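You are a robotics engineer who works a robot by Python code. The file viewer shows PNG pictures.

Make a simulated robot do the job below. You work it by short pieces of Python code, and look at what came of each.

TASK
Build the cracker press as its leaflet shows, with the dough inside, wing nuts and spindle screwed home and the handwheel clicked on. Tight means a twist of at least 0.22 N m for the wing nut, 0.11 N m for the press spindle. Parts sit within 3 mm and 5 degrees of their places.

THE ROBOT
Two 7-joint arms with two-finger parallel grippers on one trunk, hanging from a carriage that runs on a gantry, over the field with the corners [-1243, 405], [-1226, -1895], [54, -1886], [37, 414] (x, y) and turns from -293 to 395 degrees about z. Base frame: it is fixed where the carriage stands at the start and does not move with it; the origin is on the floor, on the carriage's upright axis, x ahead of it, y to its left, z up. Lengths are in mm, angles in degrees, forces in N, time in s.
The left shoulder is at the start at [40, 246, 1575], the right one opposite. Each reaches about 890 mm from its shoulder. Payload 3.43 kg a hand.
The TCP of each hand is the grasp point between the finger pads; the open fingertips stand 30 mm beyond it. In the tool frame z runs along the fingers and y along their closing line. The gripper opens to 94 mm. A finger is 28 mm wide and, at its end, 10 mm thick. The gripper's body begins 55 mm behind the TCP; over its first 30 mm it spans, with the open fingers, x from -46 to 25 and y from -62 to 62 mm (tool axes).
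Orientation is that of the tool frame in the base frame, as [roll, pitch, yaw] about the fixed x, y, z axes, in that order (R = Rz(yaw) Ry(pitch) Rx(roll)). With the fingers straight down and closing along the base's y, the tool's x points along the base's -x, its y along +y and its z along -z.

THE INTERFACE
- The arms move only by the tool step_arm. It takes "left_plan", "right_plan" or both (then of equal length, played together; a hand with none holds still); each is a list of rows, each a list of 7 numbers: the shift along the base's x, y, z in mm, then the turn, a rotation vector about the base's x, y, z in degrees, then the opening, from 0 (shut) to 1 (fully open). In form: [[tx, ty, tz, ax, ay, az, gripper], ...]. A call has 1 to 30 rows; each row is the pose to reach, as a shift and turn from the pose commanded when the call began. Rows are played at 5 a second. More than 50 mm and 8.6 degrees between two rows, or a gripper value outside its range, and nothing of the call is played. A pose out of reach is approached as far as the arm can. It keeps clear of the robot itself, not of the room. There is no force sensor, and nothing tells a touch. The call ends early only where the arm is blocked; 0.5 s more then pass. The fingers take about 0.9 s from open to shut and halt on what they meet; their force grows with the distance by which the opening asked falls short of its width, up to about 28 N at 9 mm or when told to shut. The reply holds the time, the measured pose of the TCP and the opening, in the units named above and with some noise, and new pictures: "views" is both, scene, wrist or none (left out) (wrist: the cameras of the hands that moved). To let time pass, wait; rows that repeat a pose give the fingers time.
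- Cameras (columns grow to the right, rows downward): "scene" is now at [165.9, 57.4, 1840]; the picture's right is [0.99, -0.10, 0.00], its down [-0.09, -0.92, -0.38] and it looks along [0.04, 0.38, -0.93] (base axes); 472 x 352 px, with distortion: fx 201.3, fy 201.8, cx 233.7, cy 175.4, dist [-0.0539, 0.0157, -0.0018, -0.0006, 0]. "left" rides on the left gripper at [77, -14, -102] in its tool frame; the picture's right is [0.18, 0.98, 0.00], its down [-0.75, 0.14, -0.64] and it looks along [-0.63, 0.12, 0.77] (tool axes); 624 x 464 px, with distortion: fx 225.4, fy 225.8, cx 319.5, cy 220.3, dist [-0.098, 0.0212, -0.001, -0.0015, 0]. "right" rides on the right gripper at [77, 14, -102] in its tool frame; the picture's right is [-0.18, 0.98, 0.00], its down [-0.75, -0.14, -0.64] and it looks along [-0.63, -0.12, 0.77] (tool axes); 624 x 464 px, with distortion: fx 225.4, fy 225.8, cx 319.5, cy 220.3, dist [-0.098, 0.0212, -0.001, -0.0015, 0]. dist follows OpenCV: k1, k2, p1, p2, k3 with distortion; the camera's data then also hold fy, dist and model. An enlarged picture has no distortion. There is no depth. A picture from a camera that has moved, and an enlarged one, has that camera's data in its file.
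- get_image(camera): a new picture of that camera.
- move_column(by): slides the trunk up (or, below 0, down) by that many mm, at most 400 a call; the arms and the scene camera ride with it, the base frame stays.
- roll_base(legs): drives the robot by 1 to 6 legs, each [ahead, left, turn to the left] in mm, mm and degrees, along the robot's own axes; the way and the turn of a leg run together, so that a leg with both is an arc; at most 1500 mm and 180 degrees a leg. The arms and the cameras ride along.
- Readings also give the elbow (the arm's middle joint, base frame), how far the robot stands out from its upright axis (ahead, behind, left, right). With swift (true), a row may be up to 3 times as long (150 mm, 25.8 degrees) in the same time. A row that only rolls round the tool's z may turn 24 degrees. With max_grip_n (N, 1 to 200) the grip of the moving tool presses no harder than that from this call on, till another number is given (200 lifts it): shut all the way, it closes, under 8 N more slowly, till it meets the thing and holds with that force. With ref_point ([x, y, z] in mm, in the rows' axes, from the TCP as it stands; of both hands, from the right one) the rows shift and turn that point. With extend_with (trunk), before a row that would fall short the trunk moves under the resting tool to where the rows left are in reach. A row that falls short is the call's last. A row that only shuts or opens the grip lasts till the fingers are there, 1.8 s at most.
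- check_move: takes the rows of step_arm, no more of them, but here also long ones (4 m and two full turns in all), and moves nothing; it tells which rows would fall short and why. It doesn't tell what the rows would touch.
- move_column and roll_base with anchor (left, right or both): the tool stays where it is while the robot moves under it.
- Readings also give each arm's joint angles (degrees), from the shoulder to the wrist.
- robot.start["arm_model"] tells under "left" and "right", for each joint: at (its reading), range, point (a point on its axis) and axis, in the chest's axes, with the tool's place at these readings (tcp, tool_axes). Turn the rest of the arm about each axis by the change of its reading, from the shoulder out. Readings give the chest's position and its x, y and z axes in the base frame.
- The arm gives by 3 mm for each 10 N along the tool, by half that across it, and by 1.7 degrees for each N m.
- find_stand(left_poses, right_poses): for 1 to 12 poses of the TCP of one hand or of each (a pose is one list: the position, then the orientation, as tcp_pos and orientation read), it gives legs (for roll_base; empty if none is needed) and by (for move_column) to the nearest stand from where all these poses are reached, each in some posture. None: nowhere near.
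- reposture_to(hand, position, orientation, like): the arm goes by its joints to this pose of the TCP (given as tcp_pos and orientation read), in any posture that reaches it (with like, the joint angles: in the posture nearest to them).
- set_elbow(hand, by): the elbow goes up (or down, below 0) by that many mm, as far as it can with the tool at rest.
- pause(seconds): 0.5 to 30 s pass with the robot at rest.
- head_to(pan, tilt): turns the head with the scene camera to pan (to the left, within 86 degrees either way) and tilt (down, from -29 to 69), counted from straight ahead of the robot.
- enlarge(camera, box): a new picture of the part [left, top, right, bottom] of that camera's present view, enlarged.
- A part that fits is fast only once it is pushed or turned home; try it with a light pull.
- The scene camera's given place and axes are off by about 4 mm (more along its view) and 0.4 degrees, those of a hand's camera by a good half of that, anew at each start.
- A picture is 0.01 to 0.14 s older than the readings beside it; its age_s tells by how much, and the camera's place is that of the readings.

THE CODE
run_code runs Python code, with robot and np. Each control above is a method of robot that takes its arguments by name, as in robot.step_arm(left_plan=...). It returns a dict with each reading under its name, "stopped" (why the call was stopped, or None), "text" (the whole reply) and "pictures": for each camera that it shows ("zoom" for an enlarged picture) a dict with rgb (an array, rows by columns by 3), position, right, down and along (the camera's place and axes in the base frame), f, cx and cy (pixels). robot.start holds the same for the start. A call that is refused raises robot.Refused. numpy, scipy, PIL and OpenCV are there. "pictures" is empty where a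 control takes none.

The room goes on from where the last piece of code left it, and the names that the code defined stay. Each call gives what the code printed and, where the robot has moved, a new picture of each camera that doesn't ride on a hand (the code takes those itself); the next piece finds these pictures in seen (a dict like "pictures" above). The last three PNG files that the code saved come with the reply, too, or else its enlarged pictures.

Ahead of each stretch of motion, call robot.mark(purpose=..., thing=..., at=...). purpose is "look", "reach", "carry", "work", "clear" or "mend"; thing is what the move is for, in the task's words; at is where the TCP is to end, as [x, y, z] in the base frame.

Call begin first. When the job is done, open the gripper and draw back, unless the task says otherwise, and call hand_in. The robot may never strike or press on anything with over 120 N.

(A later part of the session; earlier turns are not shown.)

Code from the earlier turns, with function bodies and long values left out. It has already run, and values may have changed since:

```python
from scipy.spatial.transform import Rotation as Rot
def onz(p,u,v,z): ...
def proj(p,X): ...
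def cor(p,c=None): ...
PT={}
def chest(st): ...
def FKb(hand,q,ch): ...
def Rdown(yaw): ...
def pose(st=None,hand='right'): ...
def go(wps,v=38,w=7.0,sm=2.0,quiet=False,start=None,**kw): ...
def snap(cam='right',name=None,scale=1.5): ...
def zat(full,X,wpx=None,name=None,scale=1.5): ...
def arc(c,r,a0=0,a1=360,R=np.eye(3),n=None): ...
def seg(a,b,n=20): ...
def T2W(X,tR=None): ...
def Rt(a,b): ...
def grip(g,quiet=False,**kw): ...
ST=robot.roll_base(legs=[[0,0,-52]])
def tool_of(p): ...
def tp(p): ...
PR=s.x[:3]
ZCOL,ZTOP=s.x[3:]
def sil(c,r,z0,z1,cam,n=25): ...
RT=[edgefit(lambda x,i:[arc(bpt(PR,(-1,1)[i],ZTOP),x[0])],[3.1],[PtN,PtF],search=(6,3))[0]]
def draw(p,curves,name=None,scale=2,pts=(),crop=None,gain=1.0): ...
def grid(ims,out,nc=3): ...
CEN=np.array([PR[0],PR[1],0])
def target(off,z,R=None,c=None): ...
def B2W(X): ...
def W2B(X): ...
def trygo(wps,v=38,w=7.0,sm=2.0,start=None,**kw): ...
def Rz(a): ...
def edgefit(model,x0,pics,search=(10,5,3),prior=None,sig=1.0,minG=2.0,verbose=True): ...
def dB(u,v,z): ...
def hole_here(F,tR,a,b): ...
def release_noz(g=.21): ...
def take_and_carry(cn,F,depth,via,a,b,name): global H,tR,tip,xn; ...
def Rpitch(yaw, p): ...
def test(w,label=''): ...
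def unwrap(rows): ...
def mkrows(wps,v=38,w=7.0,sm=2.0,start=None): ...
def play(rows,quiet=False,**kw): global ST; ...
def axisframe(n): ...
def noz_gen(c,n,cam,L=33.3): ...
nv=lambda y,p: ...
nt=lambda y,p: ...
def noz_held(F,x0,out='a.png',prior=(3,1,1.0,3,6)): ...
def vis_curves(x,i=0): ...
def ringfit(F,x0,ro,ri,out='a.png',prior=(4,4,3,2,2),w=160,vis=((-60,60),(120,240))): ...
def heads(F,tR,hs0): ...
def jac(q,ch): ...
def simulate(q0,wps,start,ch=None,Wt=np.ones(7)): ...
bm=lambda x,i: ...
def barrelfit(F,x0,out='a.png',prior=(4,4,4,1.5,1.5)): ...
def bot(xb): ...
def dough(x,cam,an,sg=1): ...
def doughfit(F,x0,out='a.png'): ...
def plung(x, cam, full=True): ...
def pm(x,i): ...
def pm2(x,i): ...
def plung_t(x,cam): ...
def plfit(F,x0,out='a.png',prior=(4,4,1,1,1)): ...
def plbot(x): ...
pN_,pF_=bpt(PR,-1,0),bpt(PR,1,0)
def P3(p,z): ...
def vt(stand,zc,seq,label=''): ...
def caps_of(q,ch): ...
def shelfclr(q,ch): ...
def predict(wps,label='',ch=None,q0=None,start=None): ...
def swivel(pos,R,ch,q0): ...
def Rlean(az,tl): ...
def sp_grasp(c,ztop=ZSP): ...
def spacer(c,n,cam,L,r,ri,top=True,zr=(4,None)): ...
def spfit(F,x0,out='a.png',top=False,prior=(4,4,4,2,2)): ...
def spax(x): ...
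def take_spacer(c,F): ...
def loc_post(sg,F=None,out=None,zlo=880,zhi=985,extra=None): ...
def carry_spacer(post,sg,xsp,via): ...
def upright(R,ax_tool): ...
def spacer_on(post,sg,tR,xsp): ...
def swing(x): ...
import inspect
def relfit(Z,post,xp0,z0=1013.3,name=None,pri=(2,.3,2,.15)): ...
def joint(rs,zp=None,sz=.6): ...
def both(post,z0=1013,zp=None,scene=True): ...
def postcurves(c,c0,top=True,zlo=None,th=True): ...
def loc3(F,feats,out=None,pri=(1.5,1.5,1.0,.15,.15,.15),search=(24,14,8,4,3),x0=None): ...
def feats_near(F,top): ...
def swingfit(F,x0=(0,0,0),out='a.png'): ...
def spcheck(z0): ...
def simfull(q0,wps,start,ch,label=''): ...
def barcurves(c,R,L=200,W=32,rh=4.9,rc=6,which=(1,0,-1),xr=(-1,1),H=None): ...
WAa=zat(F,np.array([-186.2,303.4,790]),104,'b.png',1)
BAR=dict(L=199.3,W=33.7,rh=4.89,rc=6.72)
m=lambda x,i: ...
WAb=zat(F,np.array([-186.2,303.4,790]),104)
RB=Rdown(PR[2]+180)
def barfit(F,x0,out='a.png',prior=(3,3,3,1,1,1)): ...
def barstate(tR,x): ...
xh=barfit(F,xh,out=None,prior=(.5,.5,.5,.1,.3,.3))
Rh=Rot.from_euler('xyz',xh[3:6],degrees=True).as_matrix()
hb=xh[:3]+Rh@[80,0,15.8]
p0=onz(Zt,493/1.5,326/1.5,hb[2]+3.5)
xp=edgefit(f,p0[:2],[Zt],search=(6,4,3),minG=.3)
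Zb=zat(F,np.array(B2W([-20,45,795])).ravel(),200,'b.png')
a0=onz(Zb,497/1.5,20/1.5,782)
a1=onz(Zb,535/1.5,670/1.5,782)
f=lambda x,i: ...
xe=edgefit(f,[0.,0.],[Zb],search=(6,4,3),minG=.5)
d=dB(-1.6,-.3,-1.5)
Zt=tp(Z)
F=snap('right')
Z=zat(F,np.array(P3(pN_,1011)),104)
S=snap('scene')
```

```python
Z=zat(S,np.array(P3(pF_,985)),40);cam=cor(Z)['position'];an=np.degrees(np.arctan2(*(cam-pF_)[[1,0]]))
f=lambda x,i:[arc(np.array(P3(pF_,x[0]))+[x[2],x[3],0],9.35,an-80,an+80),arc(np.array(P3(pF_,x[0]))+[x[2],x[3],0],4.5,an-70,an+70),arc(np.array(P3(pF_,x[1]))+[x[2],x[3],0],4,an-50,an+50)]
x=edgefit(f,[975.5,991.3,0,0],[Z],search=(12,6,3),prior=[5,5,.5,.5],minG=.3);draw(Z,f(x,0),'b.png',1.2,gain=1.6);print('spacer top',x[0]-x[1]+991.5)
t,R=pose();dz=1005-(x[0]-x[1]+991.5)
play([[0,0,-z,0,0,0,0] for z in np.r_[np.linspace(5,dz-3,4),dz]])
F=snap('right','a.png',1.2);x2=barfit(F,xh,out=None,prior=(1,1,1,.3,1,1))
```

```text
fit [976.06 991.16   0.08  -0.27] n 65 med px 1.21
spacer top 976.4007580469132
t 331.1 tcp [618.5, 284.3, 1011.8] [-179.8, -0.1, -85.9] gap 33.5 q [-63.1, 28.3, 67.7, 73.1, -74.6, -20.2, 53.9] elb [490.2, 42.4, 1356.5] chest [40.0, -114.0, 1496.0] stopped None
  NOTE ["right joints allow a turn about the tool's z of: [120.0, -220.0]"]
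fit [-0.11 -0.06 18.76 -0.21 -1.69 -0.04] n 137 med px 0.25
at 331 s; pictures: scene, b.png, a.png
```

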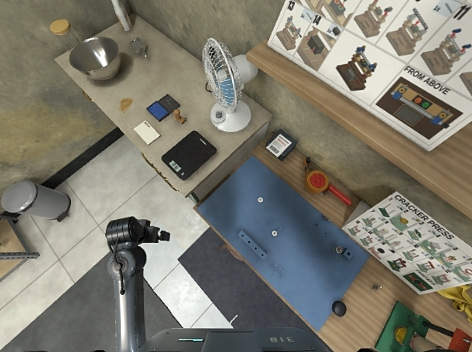

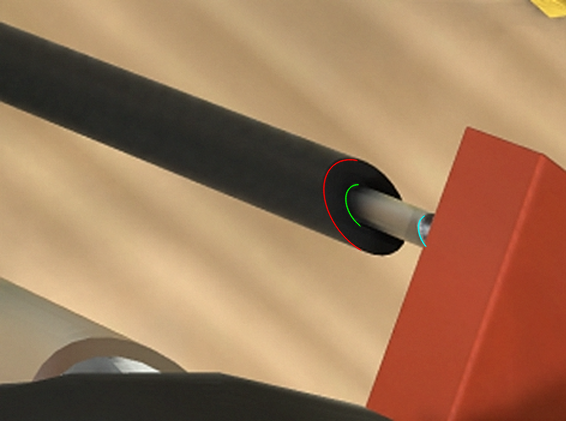

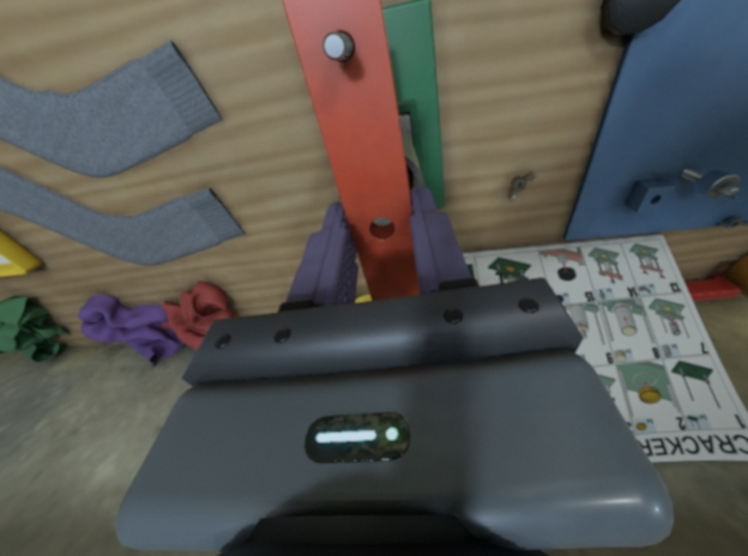

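```python
barstate(tool_of(F),x2)
S=snap('scene');Zs=zat(S,np.array(P3(pF_,990)),50,'c.png');Z=zat(F,np.array(P3(pN_,1000)),104,'b.png',1)
```

```text
near hole bottom [[-77.8   -0.7  975.69]]
far hole bottom [[ 82.14  -0.61 980.05]]
at 331 s; pictures: c.png, b.png
```

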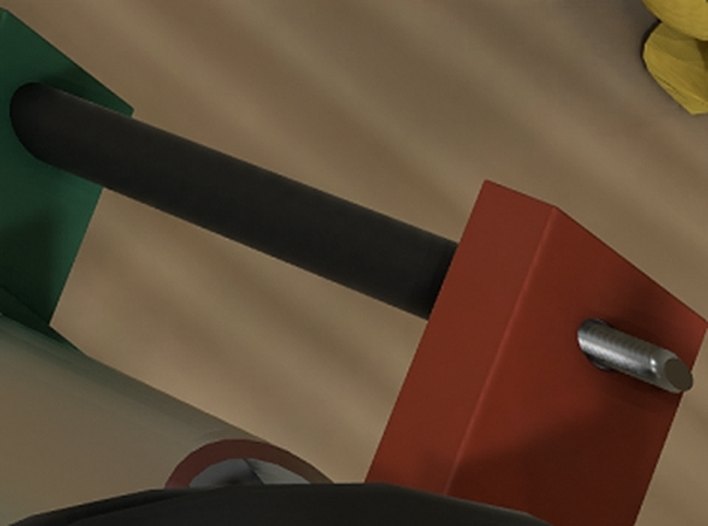

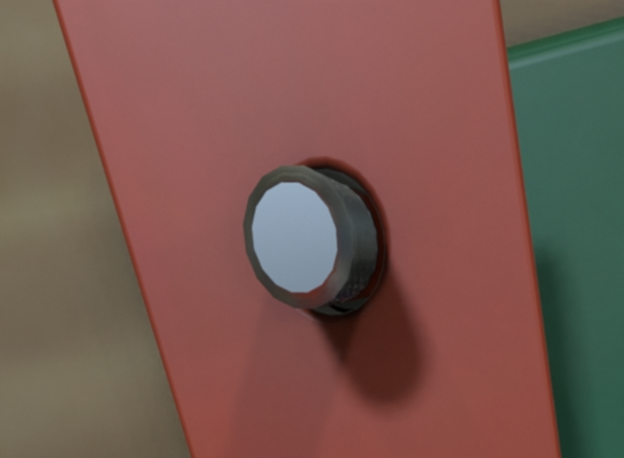

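```python
def farprot(name=None):
    S=snap('scene');Z=zat(S,np.array(P3(pF_,1000)),40)
    f=lambda x,i:[arc(np.array(P3(pF_,x[1]))+[x[2],x[3],0],RT[0],n=24)]+sil(np.array(P3(pF_,0.))+[x[2],x[3],0],3.75,999,1008,cam,12)
    x=edgefit(f,[0,1010.8,0,0],[Z],search=(10,6,3),prior=[5,5,.5,.5],minG=.3)
    g=lambda y,i:[seg(np.ravel(B2W([45,16.85,y[0]]))+[x[2],x[3],0],np.ravel(B2W([97,16.85,y[0]]))+[x[2],x[3],0],30),seg(np.ravel(B2W([45,16.85,y[1]]))+[x[2],x[3],0],np.ravel(B2W([97,16.85,y[1]]))+[x[2],x[3],0],30)]
    y=edgefit(g,[993,977],[Z],search=(20,10,5,3),minG=.3)
    if name: draw(Z,f(x,0)+g(y,0),name,1.2,gain=1.5)
    print('bar top, bottom at far end',y-x[1]+ZTOP)
farprot('a.png')
robot.mark(purpose='clear',thing='crossbar',at=[617.,283.,1070.])
grip(.55)
farprot('b.png');F=snap('right');x2=barfit(F,xh,out=None,prior=(2,2,2,.5,2,1));barstate(tool_of(F),x2)
```

```text
fit [   0.   1011.31   -0.04    0.01] n 48 med px 0.6
fit [995.81 980.46] n 60 med px 1.05
bar top, bottom at far end [995.62 980.28]
t 331.9 tcp [617.3, 284.5, 1010.0] [-179.7, 0.4, -86.0] gap 52.0 q [-63.0, 27.8, 67.8, 73.3, -74.1, -20.1, 53.5] elb [489.8, 36.6, 1353.4] chest [39.8, -114.0, 1495.9] stopped None
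  NOTE ["right joints allow a turn about the tool's z of: [120.0, -220.0]"]
fit [   0.   1011.21   -0.06    0.05] n 48 med px 0.63
fit [991.66 975.61] n 60 med px 0.03
bar top, bottom at far end [991.59 975.53]
fit [-0.67 -0.44 20.15 -0.19  0.49 -0.08] n 138 med px 0.05
near hole bottom [[-78.64  -0.76 975.05]]
far hole bottom [[ 81.36  -0.68 974.61]]
at 332 s; pictures: scene, a.png, b.png
```

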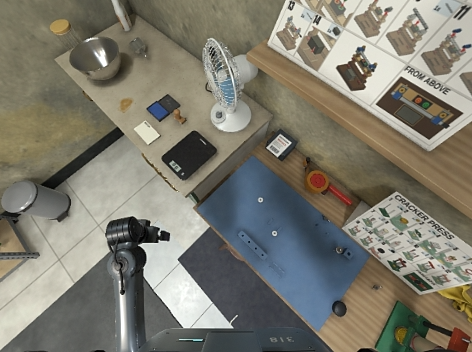

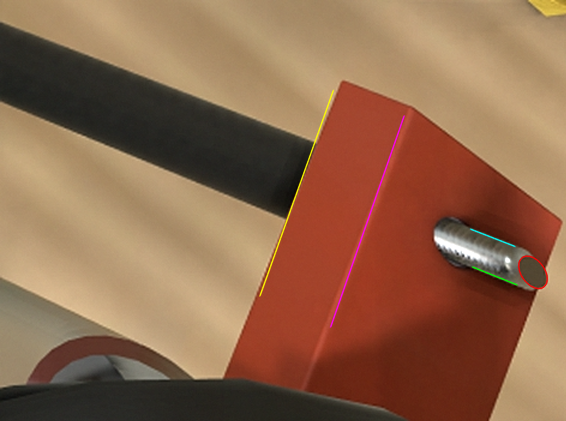

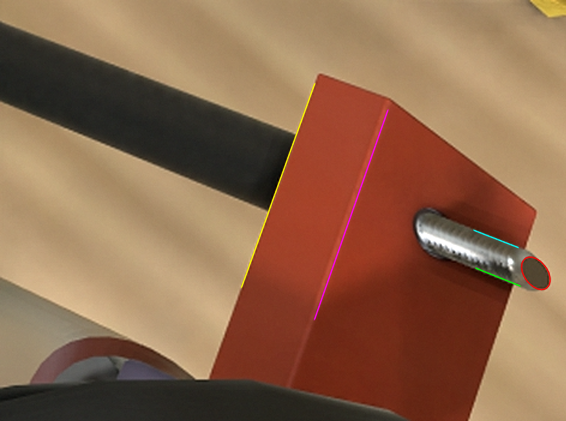

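```python
ZBAR=991.6
def washer(c,cam,ro,ri,th):
    c=np.array(c,float);an=np.degrees(np.arctan2(*(cam-c)[[1,0]]))
    return [arc(c,ro,an+70,an+290,n=40),arc(c,ro,an-50,an+50,n=20),arc(c,ri,an-70,an+70,n=16),arc(c,ri,an+130,an+230,n=12),arc(c-[0,0,th],ri,an+140,an+220,n=12),arc(c-[0,0,th],ro,an-40,an+40,n=16)]
for Z,nm in ((WAa,'a.png'),(WAb,'b.png')):
    cam=cor(Z)['position'];im=np.asarray(Z['rgb'],float);mk=im.min(2)>.6*im.min(2).max();vv,uu=np.nonzero(mk&(im[...,0]<im[...,1]*1.3));c=onz(Z,uu.mean(),vv.mean(),789)
    f=lambda x,i:washer([x[0],x[1],789],cam,x[2],x[3],x[4])
    x=edgefit(f,[c[0],c[1],12,4.5,3],[Z],search=(8,4,3,2),minG=.5,prior=[3,3,1,1,2]);draw(Z,f(x,0),nm,1.6,gain=1.3)
S=snap('scene');WBs=zat(S,np.array([-31,230,789.]),40,'c.png')
```

```text
fit [-186.94  302.21   12.29    3.83    0.19] n 107 med px 0.79
fit [-184.31  302.25   12.      4.24    2.04] n 79 med px 0.77
at 332 s; pictures: a.png, b.png, c.png
```

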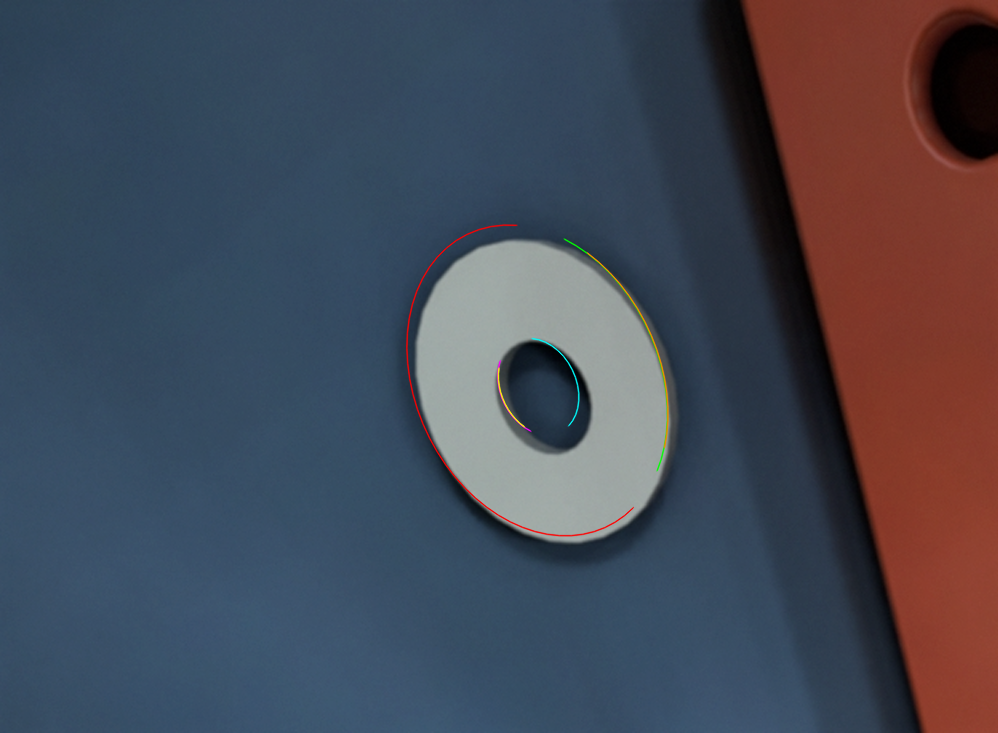

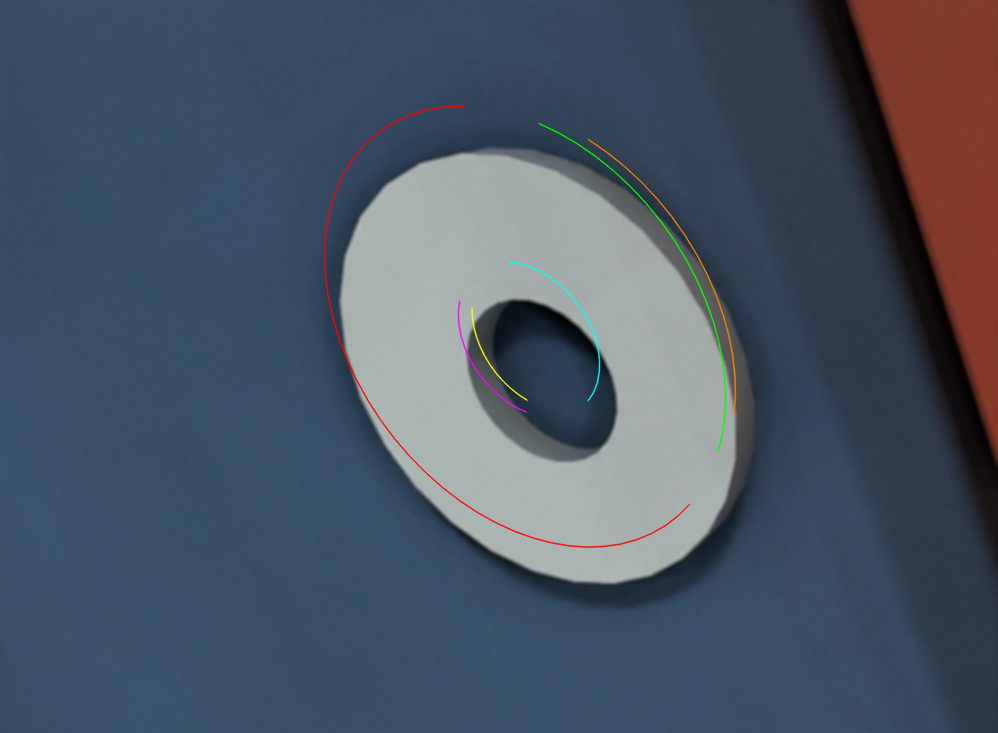

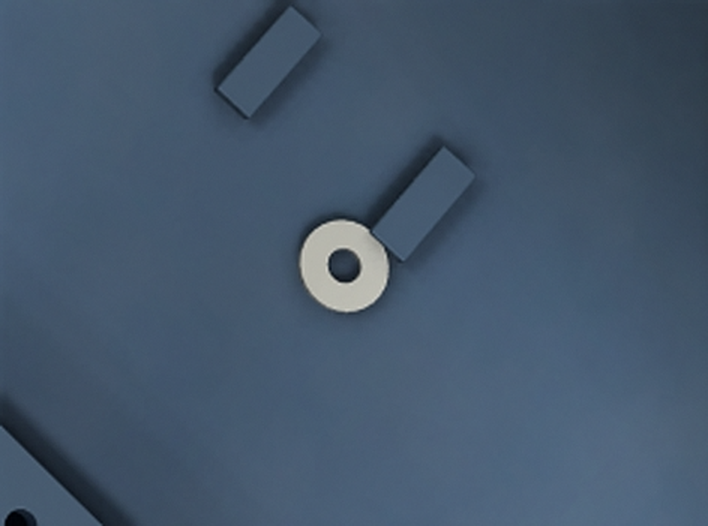

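```python
for Z,uv,nm in ((WAa,(543,396),'a.png'),(WAb,(542,380),'b.png')):
    cam=cor(Z)['position'];c=onz(Z,uv[0]/1.6,uv[1]/1.6,789)
    f=lambda x,i:washer([x[0],x[1],789],cam,x[2],x[3],x[4])
    x=edgefit(f,[c[0],c[1],12,4.4,3.2],[Z],search=(5,4,3,2),minG=.5,prior=[3,3,1,1,2]);draw(Z,f(x,0),nm,1.0,gain=1.3)
WA=np.array([x[0],x[1],789.])
t,R=pose()
w=[(t+[0,0,55],None,.55,20),((470,300,1030),RB,.5),((220,345,930),Rdown(312),.45),((-90,320,880),Rdown(350),.42),(WA+[0,0,66],Rdown(0),.42,22)]
predict(w);test(w)
```

```text
fit [-187.03  302.22   12.41    3.86   -0.15] n 114 med px 0.76
fit [-184.91  302.55   12.14    4.07    3.18] n 86 med px 0.82
 end q [ 22.  11. -34.  58. -50. -62.  31.] | shelf (68, 'j5') q [-66.  26.  74.  82. -82. -20.  61.] | min [-66.  11. -34.  58. -84. -67.  31.] max [ 22.  30.  74. 108. -50. -19.  80.]
 29 every row is in reach
at 332 s; pictures: scene, a.png, b.png
```

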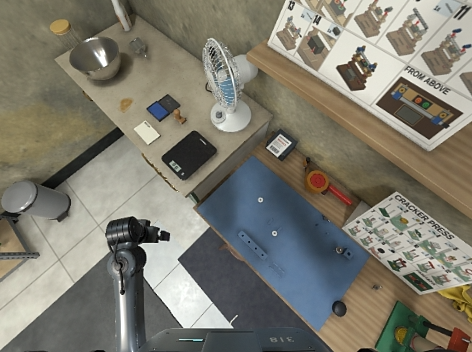

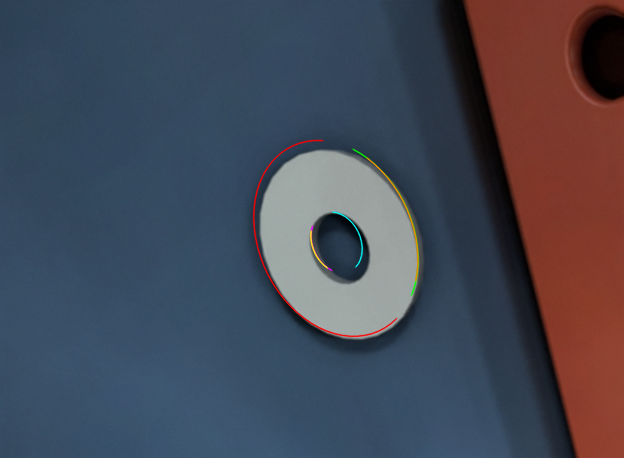

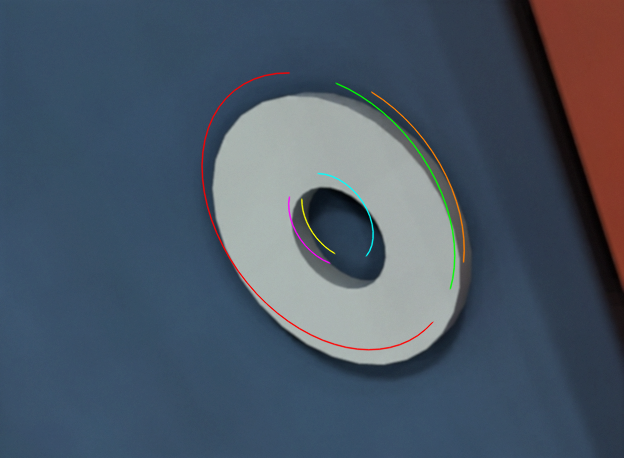

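```python
for Z,uv,nm in ((WAa,(543,396),'a.png'),(WAb,(542,380),'b.png')):
    cam=cor(Z)['position'];c=onz(cor(Z),uv[0]/1.6,uv[1]/1.6,789)
    f=lambda x,i:washer([x[0],x[1],789],cam,x[2],x[3],x[4])
    x=edgefit(f,[c[0],c[1],12,4.4,3.2],[Z],search=(5,4,3,2),minG=.5,prior=[3,3,1,1,2]);draw(Z,f(x,0),nm,1.0,gain=1.3)
WA=np.array([x[0],x[1],789.])
```

```text
fit [-187.87  302.04   12.      4.51    0.01] n 116 med px 0.03
fit [-186.58  302.6    12.      4.54    3.97] n 116 med px 0.02
at 332 s; pictures: a.png, b.png
```

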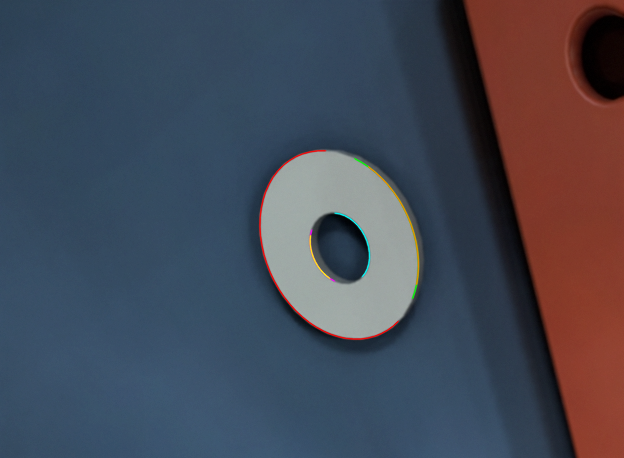

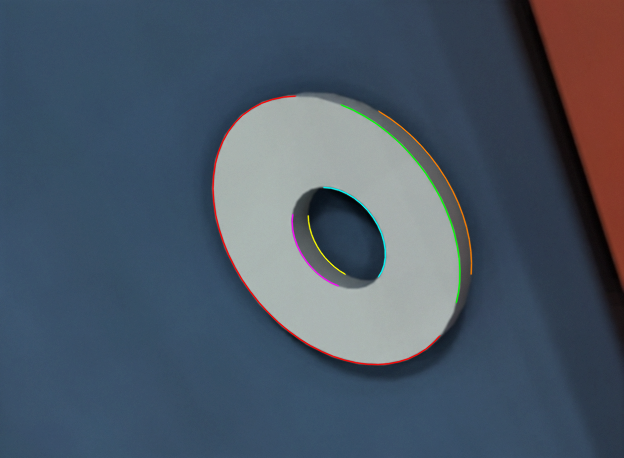

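```python
t,R=pose();WA=np.array([-187,302.4,789.5])
w=[(t+[0,0,55],None,.55,20),((470,300,1030),RB,.5),((220,345,930),Rdown(312),.45),((-90,320,875),Rdown(350),.42),(WA+[0,0,50],Rdown(0),.42,18)]
robot.mark(purpose='reach',thing='washer',at=[-187.,302.,819.])
trygo(w,v=42)
def wfit(F,x0,out='a.png',prior=(4,4,3,.3,.3),held=False,w=104,search=(14,8,4,3)):
    P_=tp(zat(F,T2W(x0[:3],tool_of(F)),w))
    def f(x,i):
        R=Rt(x[3],x[4]);c=np.array(x[:3]);o=[arc(c,4.52,R=R,a0=-100,a1=110,n=24),arc(c,4.52,R=R,a0=150,a1=230,n=12)]
        return o+([arc(c,12,-45,55,R=R),arc(c,12,140,235,R=R)] if held else [arc(c,12,R=R,n=60)])
    x=edgefit(f,x0,[P_],search=search,prior=prior,minG=1)
    if out: draw(P_,f(x,0),out,1.2,gain=1.2)
    return x
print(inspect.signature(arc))
F=snap('right','b.png',1.2)
```

```text
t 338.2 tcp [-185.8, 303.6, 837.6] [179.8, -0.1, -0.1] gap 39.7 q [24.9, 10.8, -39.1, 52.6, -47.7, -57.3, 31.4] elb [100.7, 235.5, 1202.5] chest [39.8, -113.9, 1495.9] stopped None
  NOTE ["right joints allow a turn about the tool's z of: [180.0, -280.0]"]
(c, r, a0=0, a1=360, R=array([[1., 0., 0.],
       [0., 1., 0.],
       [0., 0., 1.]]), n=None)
at 338 s; pictures: scene, b.png
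```

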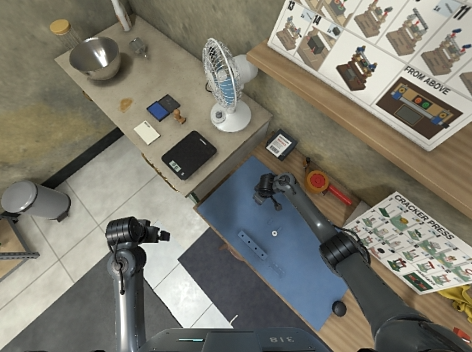

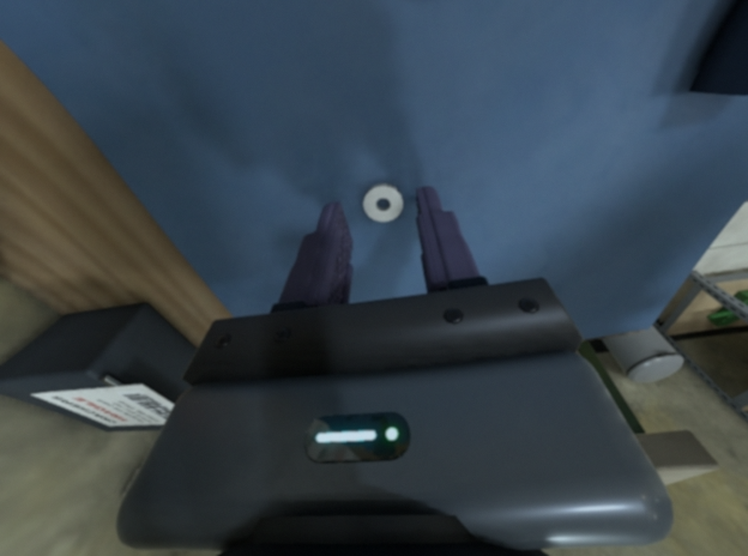

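```python
def wfind(F,zt):
    P_=tp(F);Z=tp(zat(F,T2W([0,0,zt],tool_of(F)),104));im=np.asarray(Z['rgb'],float);g=im.min(2);mk=(g>.65*np.percentile(g,99.5))
    from scipy.ndimage import label,binary_fill_holes
    lb,k=label(mk);j=1+np.argmax([(lb==i+1).sum() for i in range(k)]);vv,uu=np.nonzero(binary_fill_holes(lb==j));return onz(cor(Z),uu.mean(),vv.mean(),zt)
t,R=tool_of(F);c=wfind(F,t[2]-789.7);xw=wfit(F,[*c,0,0]);print(T2W(xw[:3],(t,R)))
d=R@(xw[:3]-[0,-.35,29.3]);print(d)
play([[*(d*[1,1,.5]),0,0,0,.42],[*(d*[1,1,.85]),0,0,0,.42],[*d,0,0,0,.42]])
F=snap('right');c=wfind(F,29.3);xw=wfit(F,[*c,0,0],'b.png');print(T2W(xw[:3],tool_of(F)))
```

```text
fit [-1.34  0.31 47.98  0.04  0.04] n 96 med px 0.01
[-187.74  301.15  789.72]
[ -1.29  -0.71 -18.68]
t 339.2 tcp [-187.6, 302.8, 819.4] [179.7, -0.1, -0.1] gap 39.7 q [26.2, 9.4, -41.3, 47.0, -43.4, -53.9, 28.1] elb [89.4, 231.9, 1206.3] chest [39.8, -114.0, 1495.9] stopped None
  NOTE ["right joints allow a turn about the tool's z of: [160.0, -280.0]"]
fit [ 0.41  0.31 29.43  0.08  0.01] n 96 med px 0.24
[-187.36  303.05  788.97]
at 339 s; pictures: scene, a.png, b.png
```

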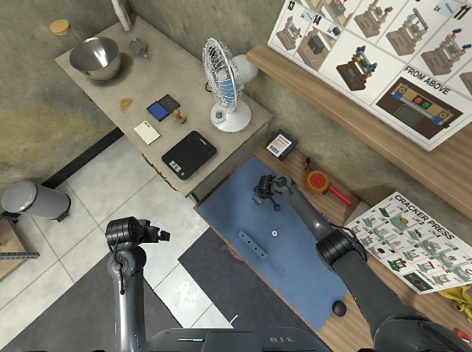

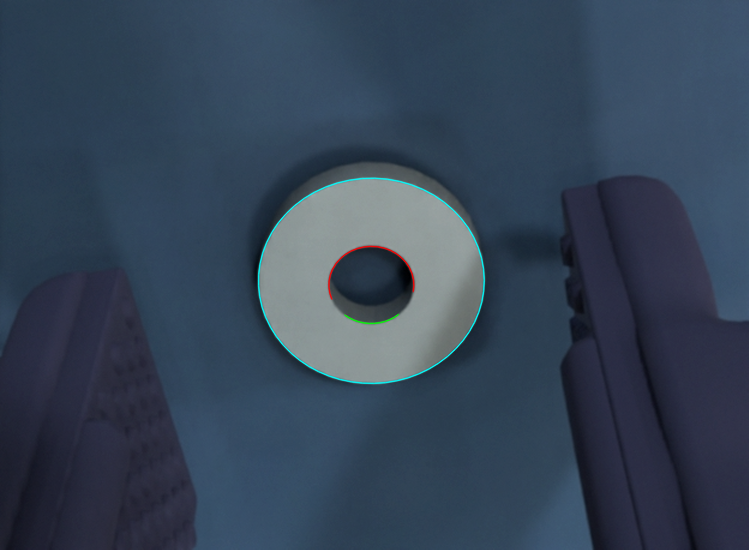

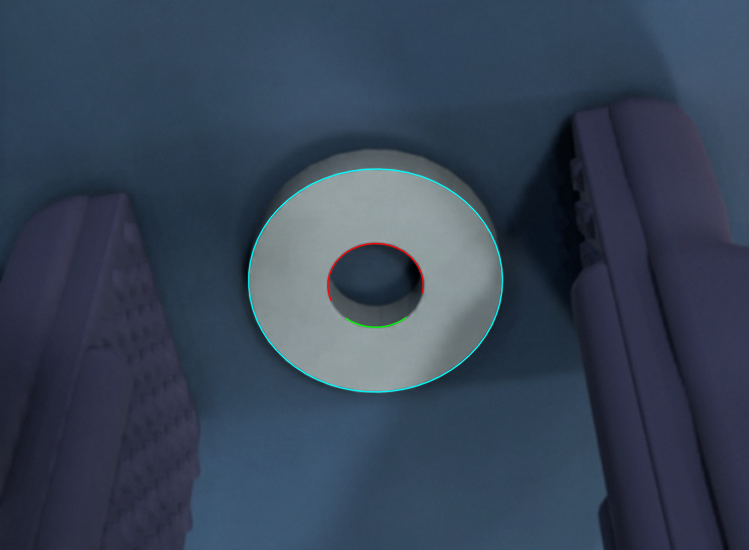

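```python
grip(0,max_grip_n=200)
F=snap('right');xw=wfit(F,xw,'a.png',prior=(2,2,2,3,3),held=True)
t,R=pose();TW=lambda post,z,R=RB:target(xw[:3]+[0,0,4],z,R,post)
w=[(t+[0,0,35],None,0,15),((-80,320,885),Rdown(350),0),((220,345,925),Rdown(312),0),((450,330,1010),RB,0),(TW(pF_,1030)+[-45,-5,0],RB,0),(TW(pF_,1028),RB,0,16),(TW(pF_,1017),RB,0,6)]
predict(w);test(w)
```

```text
t 340.0 tcp [-187.4, 303.0, 819.4] [179.8, -0.1, -0.1] gap 21.5 q [26.2, 9.4, -41.3, 47.0, -43.4, -53.9, 28.1] elb [89.4, 231.9, 1206.3] chest [39.8, -114.0, 1495.9] stopped None
  NOTE ["right joints allow a turn about the tool's z of: [160.0, -280.0]"]
fit [ 0.14 -0.18 29.3   0.03  0.23] n 67 med px 0.23
 end q [-65.  41.  67.  68. -77. -15.  62.] | shelf (13, 'j5') q [-66.  39.  69.  75. -80. -16.  66.] | min [-66.  10. -41.  48. -80. -65.  29.] max [ 26.  41.  69. 106. -44. -15.  84.]
 30 every row is in reach
at 340 s; pictures: scene, a.png
```

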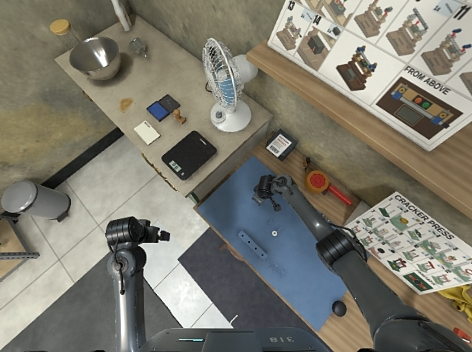

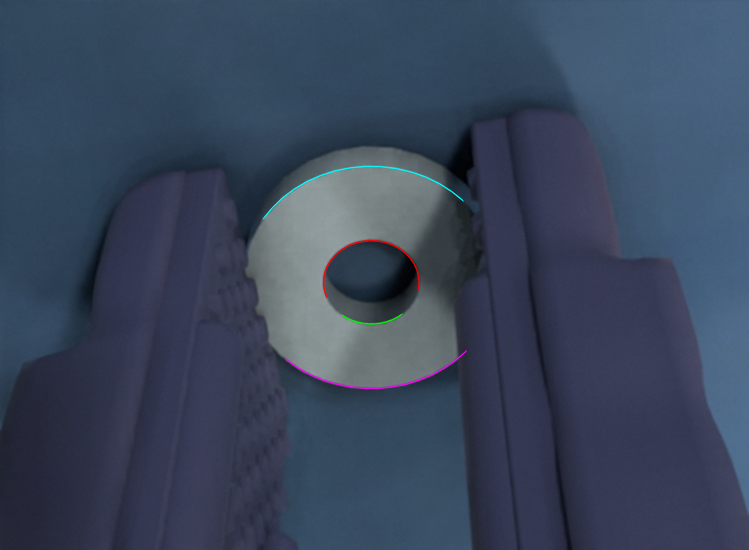

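```python
o=predict(w);q=o[-1][0];t_,R_,P,A=FKb('right',q,chest(ST));print(t_.round());print(np.round(P));print(np.round(A,2))
print(PT['shB'],PT['shT'])
```

```text
 end q [-65.  41.  67.  68. -77. -15.  62.] | shelf (13, 'j5') q [-66.  39.  69.  75. -80. -16.  66.] | min [-66.  10. -41.  48. -80. -65.  29.] max [ 26.  41.  69. 106. -44. -15.  84.]
[ 614.  364. 1051.]
[[ 135.   36. 1496.]
 [ 186.   88. 1496.]
 [ 283.   85. 1464.]
 [ 507.  110. 1385.]
 [ 632.  356. 1316.]
 [ 614.  364. 1241.]
 [ 614.  364. 1186.]]
[[ 0.71  0.7   0.  ]
 [ 0.3  -0.3   0.91]
 [ 0.95 -0.03 -0.32]
 [ 0.32  0.1   0.94]
 [ 0.88 -0.39 -0.26]
 [ 0.41  0.91 -0.  ]
 [-0.   -0.   -1.  ]]
[-398.96  377.65 1402.4 ] [-399.87  379.55 1419.15]
at 340 s; pictures: none, as the robot has not moved
```

```python
w=[(t+[0,0,35],None,0,15),((-80,320,885),Rdown(350),0),((220,345,925),Rdown(312),0),((450,325,1010),RB,0),(TW(pF_,1020.5)+[-55,-12,0],RB,0),(TW(pF_,1020.5)+[0,-1,0],RB,0,16),(TW(pF_,1016)+[0,0,0],RB,0,4)]
predict(w)
robot.mark(purpose='carry',thing='washer',at=[float(v) for v in TW(pF_,992.5)])
trygo(w,v=36,sm=1.7);print(shelfclr(ST['right_joint angles'],chest(ST)))
F=snap('right','b.png',1.2);xw=wfit(F,xw,'a.png',prior=(1,1,1,3,3),held=True);print(W2B(T2W(xw[:3]+[0,0,4],tool_of(F))))
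```

```text
end q [-66.  41.  66.  68. -77. -14.  62.] | shelf (21, 'j5') q [-66.  39.  67.  73. -78. -15.  65.] | min [-66.  10. -41.  48. -79. -65.  29.] max [ 26.  41.  67. 106. -44. -14.  84.]
t 347.0 tcp [611.1, 360.4, 1052.1] [-179.8, 0.4, -85.7] gap 21.4 q [-66.1, 40.3, 66.5, 69.6, -76.2, -14.3, 62.3] elb [507.5, 106.6, 1386.7] chest [37.5, -115.0, 1496.0] stopped None
  NOTE ["right joints allow a turn about the tool's z of: [110.0, -230.0]"]
(25, 'j5')
fit [ 0.13 -0.15 29.26 -0.24  0.35] n 67 med px 0.23
[[  79.24    0.78 1017.69]]
at 347 s; pictures: scene, b.png, a.png
```

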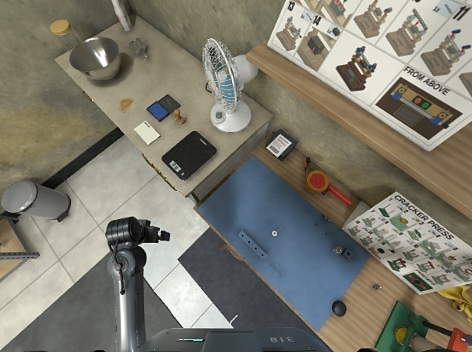

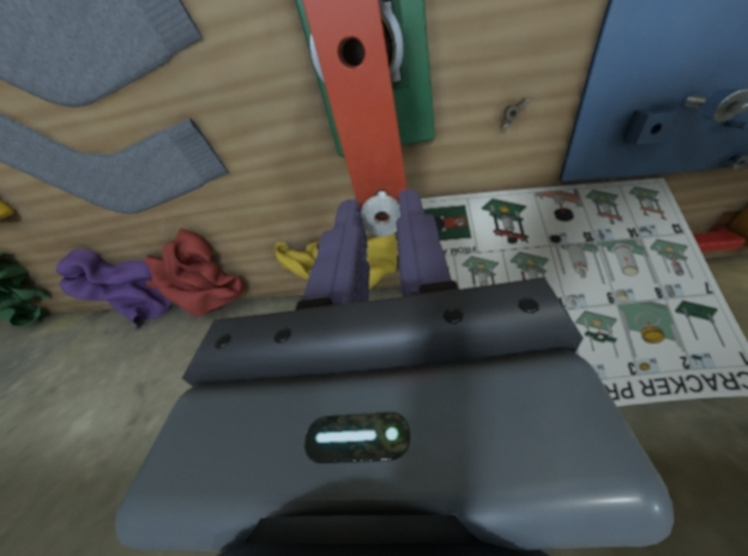

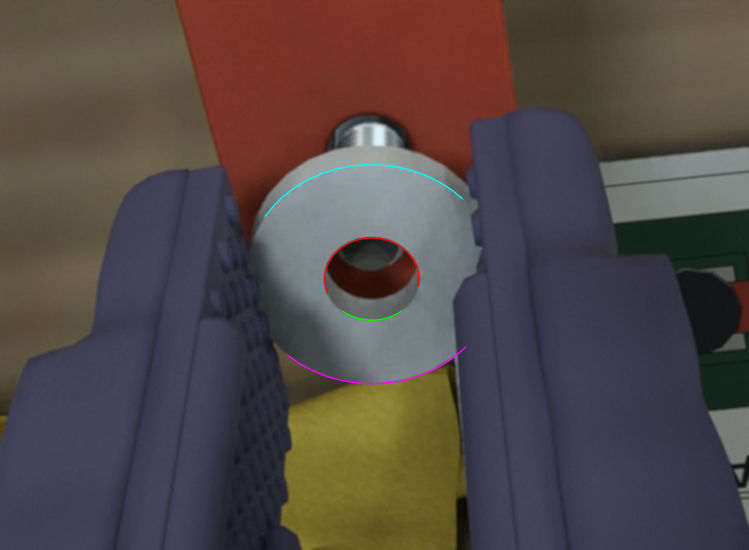

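```python
def barloc(F,sg,hole=True,u0=15,u1=66,out=None):
    """bar pose in my reading frame: returns height error of the reading and the bar's top centre"""
    Zs_=[zat(F,np.ravel(B2W([sg*45,0,ZBAR])),170)]+([zat(F,np.ravel(B2W([0,0,ZBAR])),104)] if hole else [])
    def f(x,i):
        R=Rz(PR[2]+x[3]);c=np.array([CEN[0]+x[0],CEN[1]+x[1],ZBAR+x[2]])
        if i==1: return [arc(c,BAR['rc'],n=30)]
        return [seg(np.array([sg*u0,s*BAR['W']/2,0]),np.array([sg*u1,s*BAR['W']/2,0]),30)@R.T+c for s in (1,-1)]
    x=edgefit(f,[0,0,0,0],Zs_,search=(16,8,4,3),prior=[3,3,3,.5],minG=1)
    if out: grid([draw(p,f(x,i),None,.8) for i,p in enumerate(Zs_)],out,2)
    return x
xb_=barloc(F,1,out='b.png')
Z=zat(F,np.array(P3(pF_,1011)),60);zt=ZTOP+xb_[2];p0=onz(cor(Z),*proj(cor(Z),np.array(P3(pF_,zt))+[xb_[0],xb_[1],0])[0],zt)
an=np.degrees(np.arctan2(*(cor(Z)['position']-p0)[[1,0]]))
f=lambda x,i:[arc(np.array([x[0],x[1],zt]),RT[0],an+120,an+240,n=20),arc(np.array([x[0],x[1],zt-1.05]),3.9,an+120,an+240,n=20)]+sil(np.array([x[0],x[1],0]),3.8,zt-19,zt-15,cor(Z)['position'],10)
x=edgefit(f,p0[:2],[Z],search=(14,8,4),prior=[2,2],minG=.5);draw(Z,f(x,0),'a.png',1.3,gain=1.5)
hb=T2W(xw[:3]+[0,0,4],tool_of(F));print('post-hole',np.r_[x,zt]-hb)
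```

```text
fit [ 0.01  2.05 -1.24  0.15] n 90 med px 0.25
fit [611.44 364.89] n 56 med px 1.86
post-hole [ 0.49  2.8  -7.8 ]
at 347 s; pictures: b.png, a.png
```

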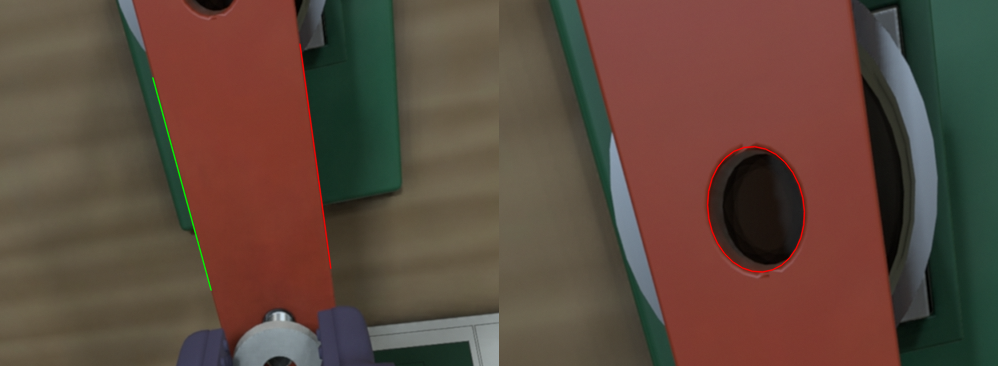

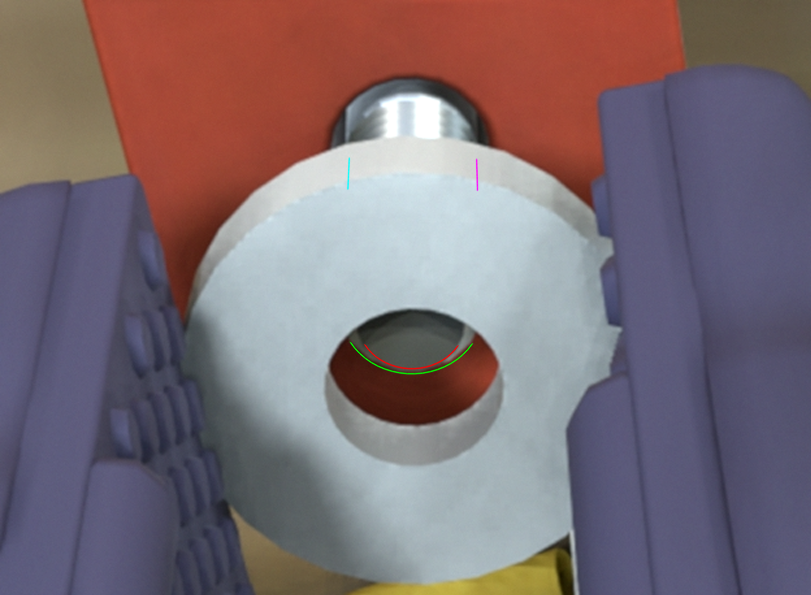

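```python
def postvs(post,sg,name='a.png',hole=True):
    global xw
    F=snap('right');xw=wfit(F,xw,None,prior=(1,1,1,3,3),held=True);xb_=barloc(F,sg,hole=hole,**({} if hole else dict(u0=88,u1=97)))
    Z=zat(F,np.array(P3(post,1011)),60);zt=ZTOP+xb_[2];cam=cor(Z)['position'];hb=T2W(xw[:3]+[0,0,4],tool_of(F))
    p0=np.array(P3(post,zt))+[xb_[0],xb_[1],0];an=np.degrees(np.arctan2(*(cam-p0)[[1,0]]))
    f=lambda x,i:[arc(np.array([x[0],x[1],zt]),RT[0],an+100,an+260,n=24),arc(np.array([x[0],x[1],zt-1.05]),3.9,an+110,an+250,n=24)]
    x=edgefit(f,p0[:2],[Z],search=(12,8,4),prior=[2,2],minG=.5);draw(Z,f(x,0)+[arc(np.r_[hb[:2],zt],RT[0])],name,1.1,gain=1.5)
    d=np.r_[x,zt]-hb;print('post-hole',d.round(2));return d
play([[.4,2.0,-2,0,0,0,0],[.45,2.4,-4,0,0,0,0],[.45,2.4,-5.8,0,0,0,0]])
d=postvs(pF_,1)
```

```text
t 348.0 tcp [611.9, 364.1, 1045.7] [-179.8, 0.4, -85.7] gap 21.4 q [-65.2, 41.0, 65.4, 68.1, -75.4, -14.2, 61.6] elb [503.0, 108.5, 1390.0] chest [37.5, -115.0, 1496.0] stopped None
  NOTE ["right joints allow a turn about the tool's z of: [110.0, -230.0]"]
fit [ 0.1  -0.15 29.31 -0.02  0.39] n 67 med px 0.24
fit [-0.32  1.98 -1.84  0.16] n 90 med px 0.22
fit [611.04 364.8 ] n 48 med px 1.68
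post-hole [-0.35 -0.26 -1.36]
at 348 s; pictures: scene, a.png
```

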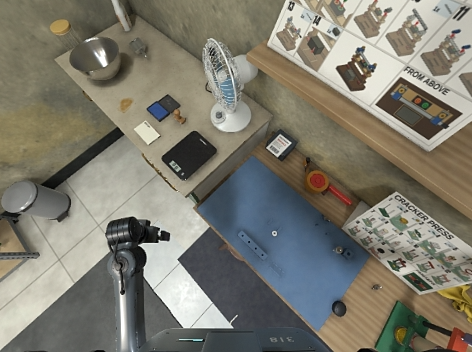

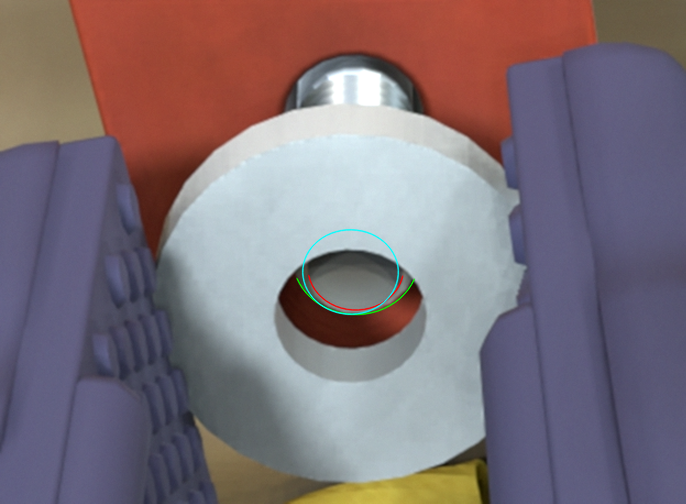

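```python
play([[-.2,-.2,-z,0,0,0,0] for z in (2,4.5,8,12,16,19.6)])
F=snap('right');xw=wfit(F,xw,'a.png',prior=(1,1,1,3,3),held=True);xb_=barloc(F,1);print(T2W(xw[:3]+[0,0,4],tool_of(F))[2]-xb_[2])
S=snap('scene');WBs=zat(S,np.array([-31,230,789.]),40);cam=cor(WBs)['position']
c=onz(cor(WBs),344/1.5,266/1.5,790);f=lambda x,i:[arc([x[0],x[1],790],12,-200,20,n=40),arc([x[0],x[1],790],4.5)]
x=edgefit(f,c[:2],[WBs],search=(6,4,3));WB=np.array([x[0],x[1],790.])
print([ (onz(cor(WBs),u/1.5,v/1.5,792)-WB).round(1) for u,v in ((371,231),(402,262),(475,177),(443,146))])
```

```text
t 349.4 tcp [611.1, 365.4, 1026.1] [-179.7, 0.4, -85.8] gap 21.4 q [-63.1, 41.3, 62.4, 65.8, -73.1, -14.5, 60.2] elb [500.3, 113.6, 1376.6] chest [37.6, -115.1, 1496.0] stopped None
  NOTE ["right joints allow a turn about the tool's z of: [120.0, -230.0]"]
fit [ 0.07 -0.18 29.41 -0.01  0.2 ] n 67 med px 0.48
fit [ 0.39  1.7  -1.42  0.25] n 90 med px 0.28
993.4156712782997
fit [-31.55 229.79] n 100 med px 0.01
[array([-0.4, 12. ,  2. ]), array([10.9, 11.6,  2. ]), array([10.8, 42.9,  2. ]), array([-0.8, 43.2,  2. ])]
at 349 s; pictures: scene, a.png
```

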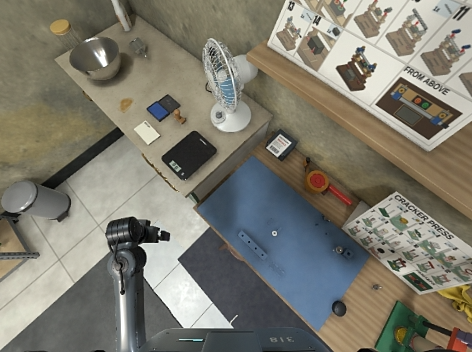

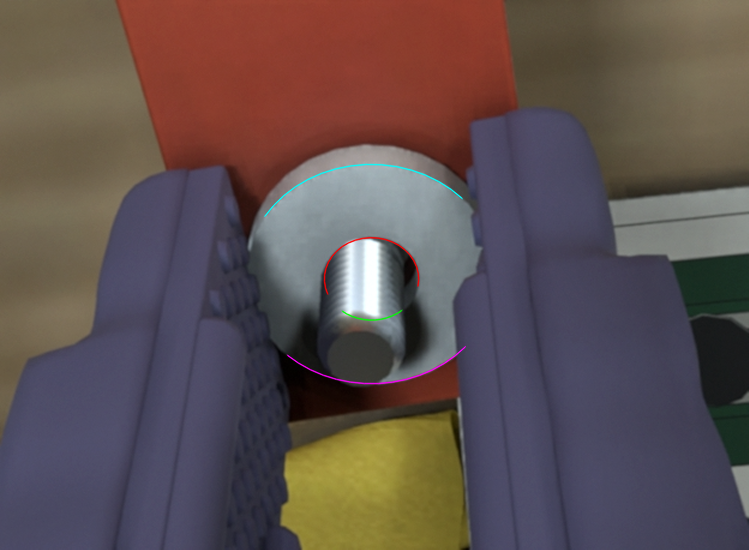

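```python
t,R=pose();RWB=Rdown(250)
w=[(t+[0,-1,27],None,.42,12),((540,335,1050),RB,.42),((430,315,1005),RB,.42),((200,320,915),Rdown(265),.42),(WB+[12,6,72],RWB,.42),(WB+[0,0,48],RWB,.42,14)]
predict(w);test(w)
```

```text
end q [-12.  16. -19.  89. -32. -69. 117.] | shelf (28, 'j5') q [-66.  37.  67.  77. -77. -17.  67.] | min [-66.  15. -19.  66. -79. -72.  60.] max [-12.  41.  67. 108. -32. -14. 117.]
 25 every row is in reach
at 349 s; pictures: scene
```

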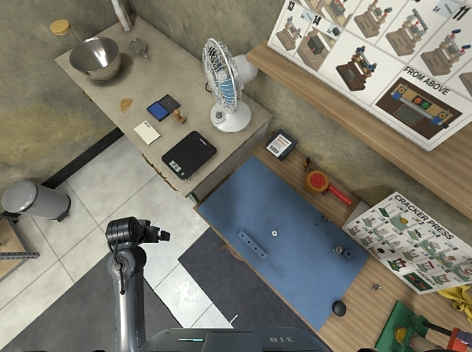

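```python
w=[(t+[0,-1,26],None,.42,10),(t+[-20,-7,27],None,.42,14)]+w[1:]
robot.mark(purpose='clear',thing='washer',at=[float(v) for v in w[0][0]])
grip(.42,quiet=True)
robot.mark(purpose='reach',thing='washer',at=[float(WB[0]),float(WB[1]),819.])
go(w,v=42,sm=1.7)
F=snap('right','b.png',1.2);t,R=tool_of(F);c=wfind(F,t[2]-789.7);xw=wfit(F,[*c,0,0],prior=(4,4,3,2,2));print(T2W(xw[:3],(t,R)))
```

```text
t 355.6 tcp [-29.1, 227.6, 837.1] [-179.8, 0.0, -110.2] gap 39.3 q [-12.5, 15.7, -18.6, 89.5, -31.5, -69.8, 116.7] elb [274.3, 115.2, 1167.1] chest [37.8, -115.2, 1496.9] stopped None
  NOTE ["right joints allow a turn about the tool's z of: [130.0, -360.0]"]
fit [-2.41 -2.75 60.57  1.63  5.07] n 51 med px 1.05
[-27.07 228.94 778.23]
at 356 s; pictures: scene, b.png, a.png
```

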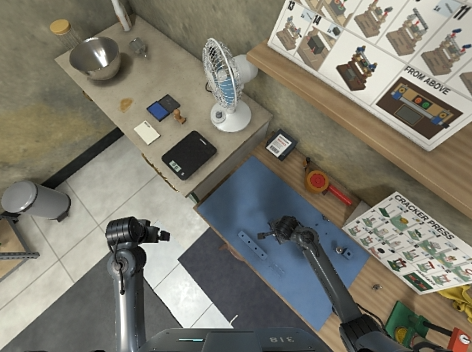

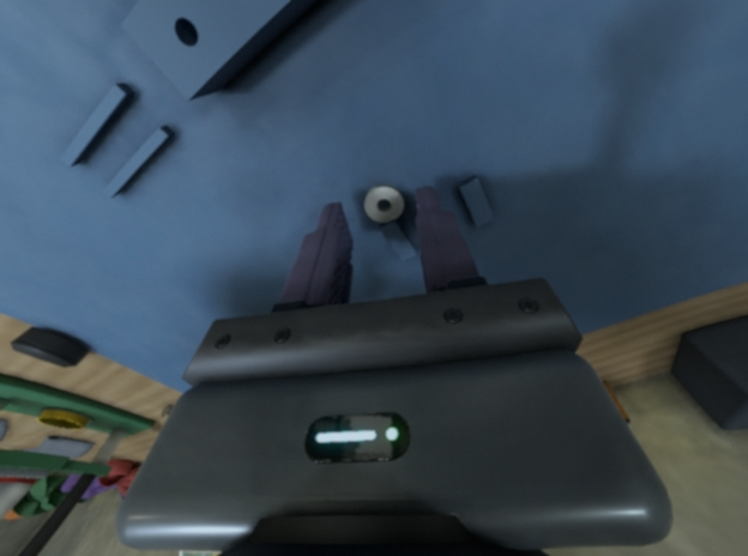

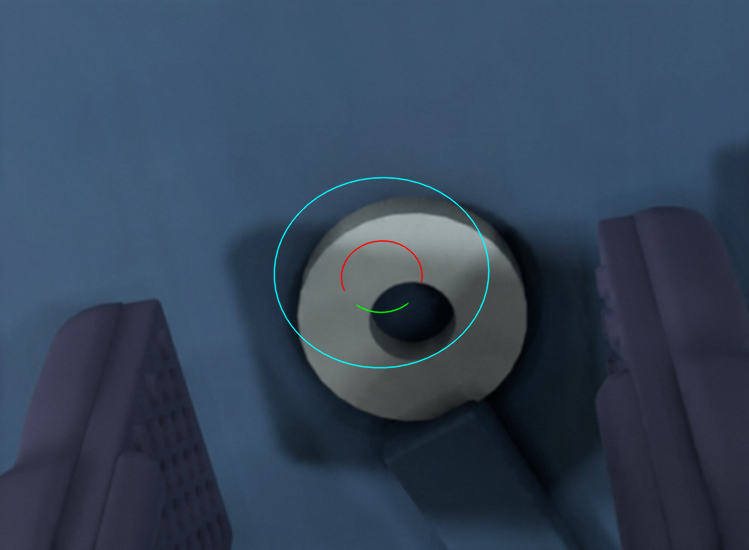

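```python
Z=tp(zat(F,T2W(c,tool_of(F)),104));c=onz(cor(Z),412/1.2,318/1.2,t[2]-789.7);print(c)
xw=wfit(F,[*c,0,0],prior=(4,4,3,2,2),search=(8,4,3));print(T2W(xw[:3],(t,R)))
Z=zat(F,T2W(xw[:3]+[-12,3,0],tool_of(F)),50);draw(Z,[],'b.png',1.3,gain=2.5);
```

```text
[-2.15  0.73 49.09]
fit [-1.6   0.83 47.21 -0.22  0.21] n 96 med px 0.12
[-30.75 229.43 791.57]
at 356 s; pictures: a.png, b.png
```

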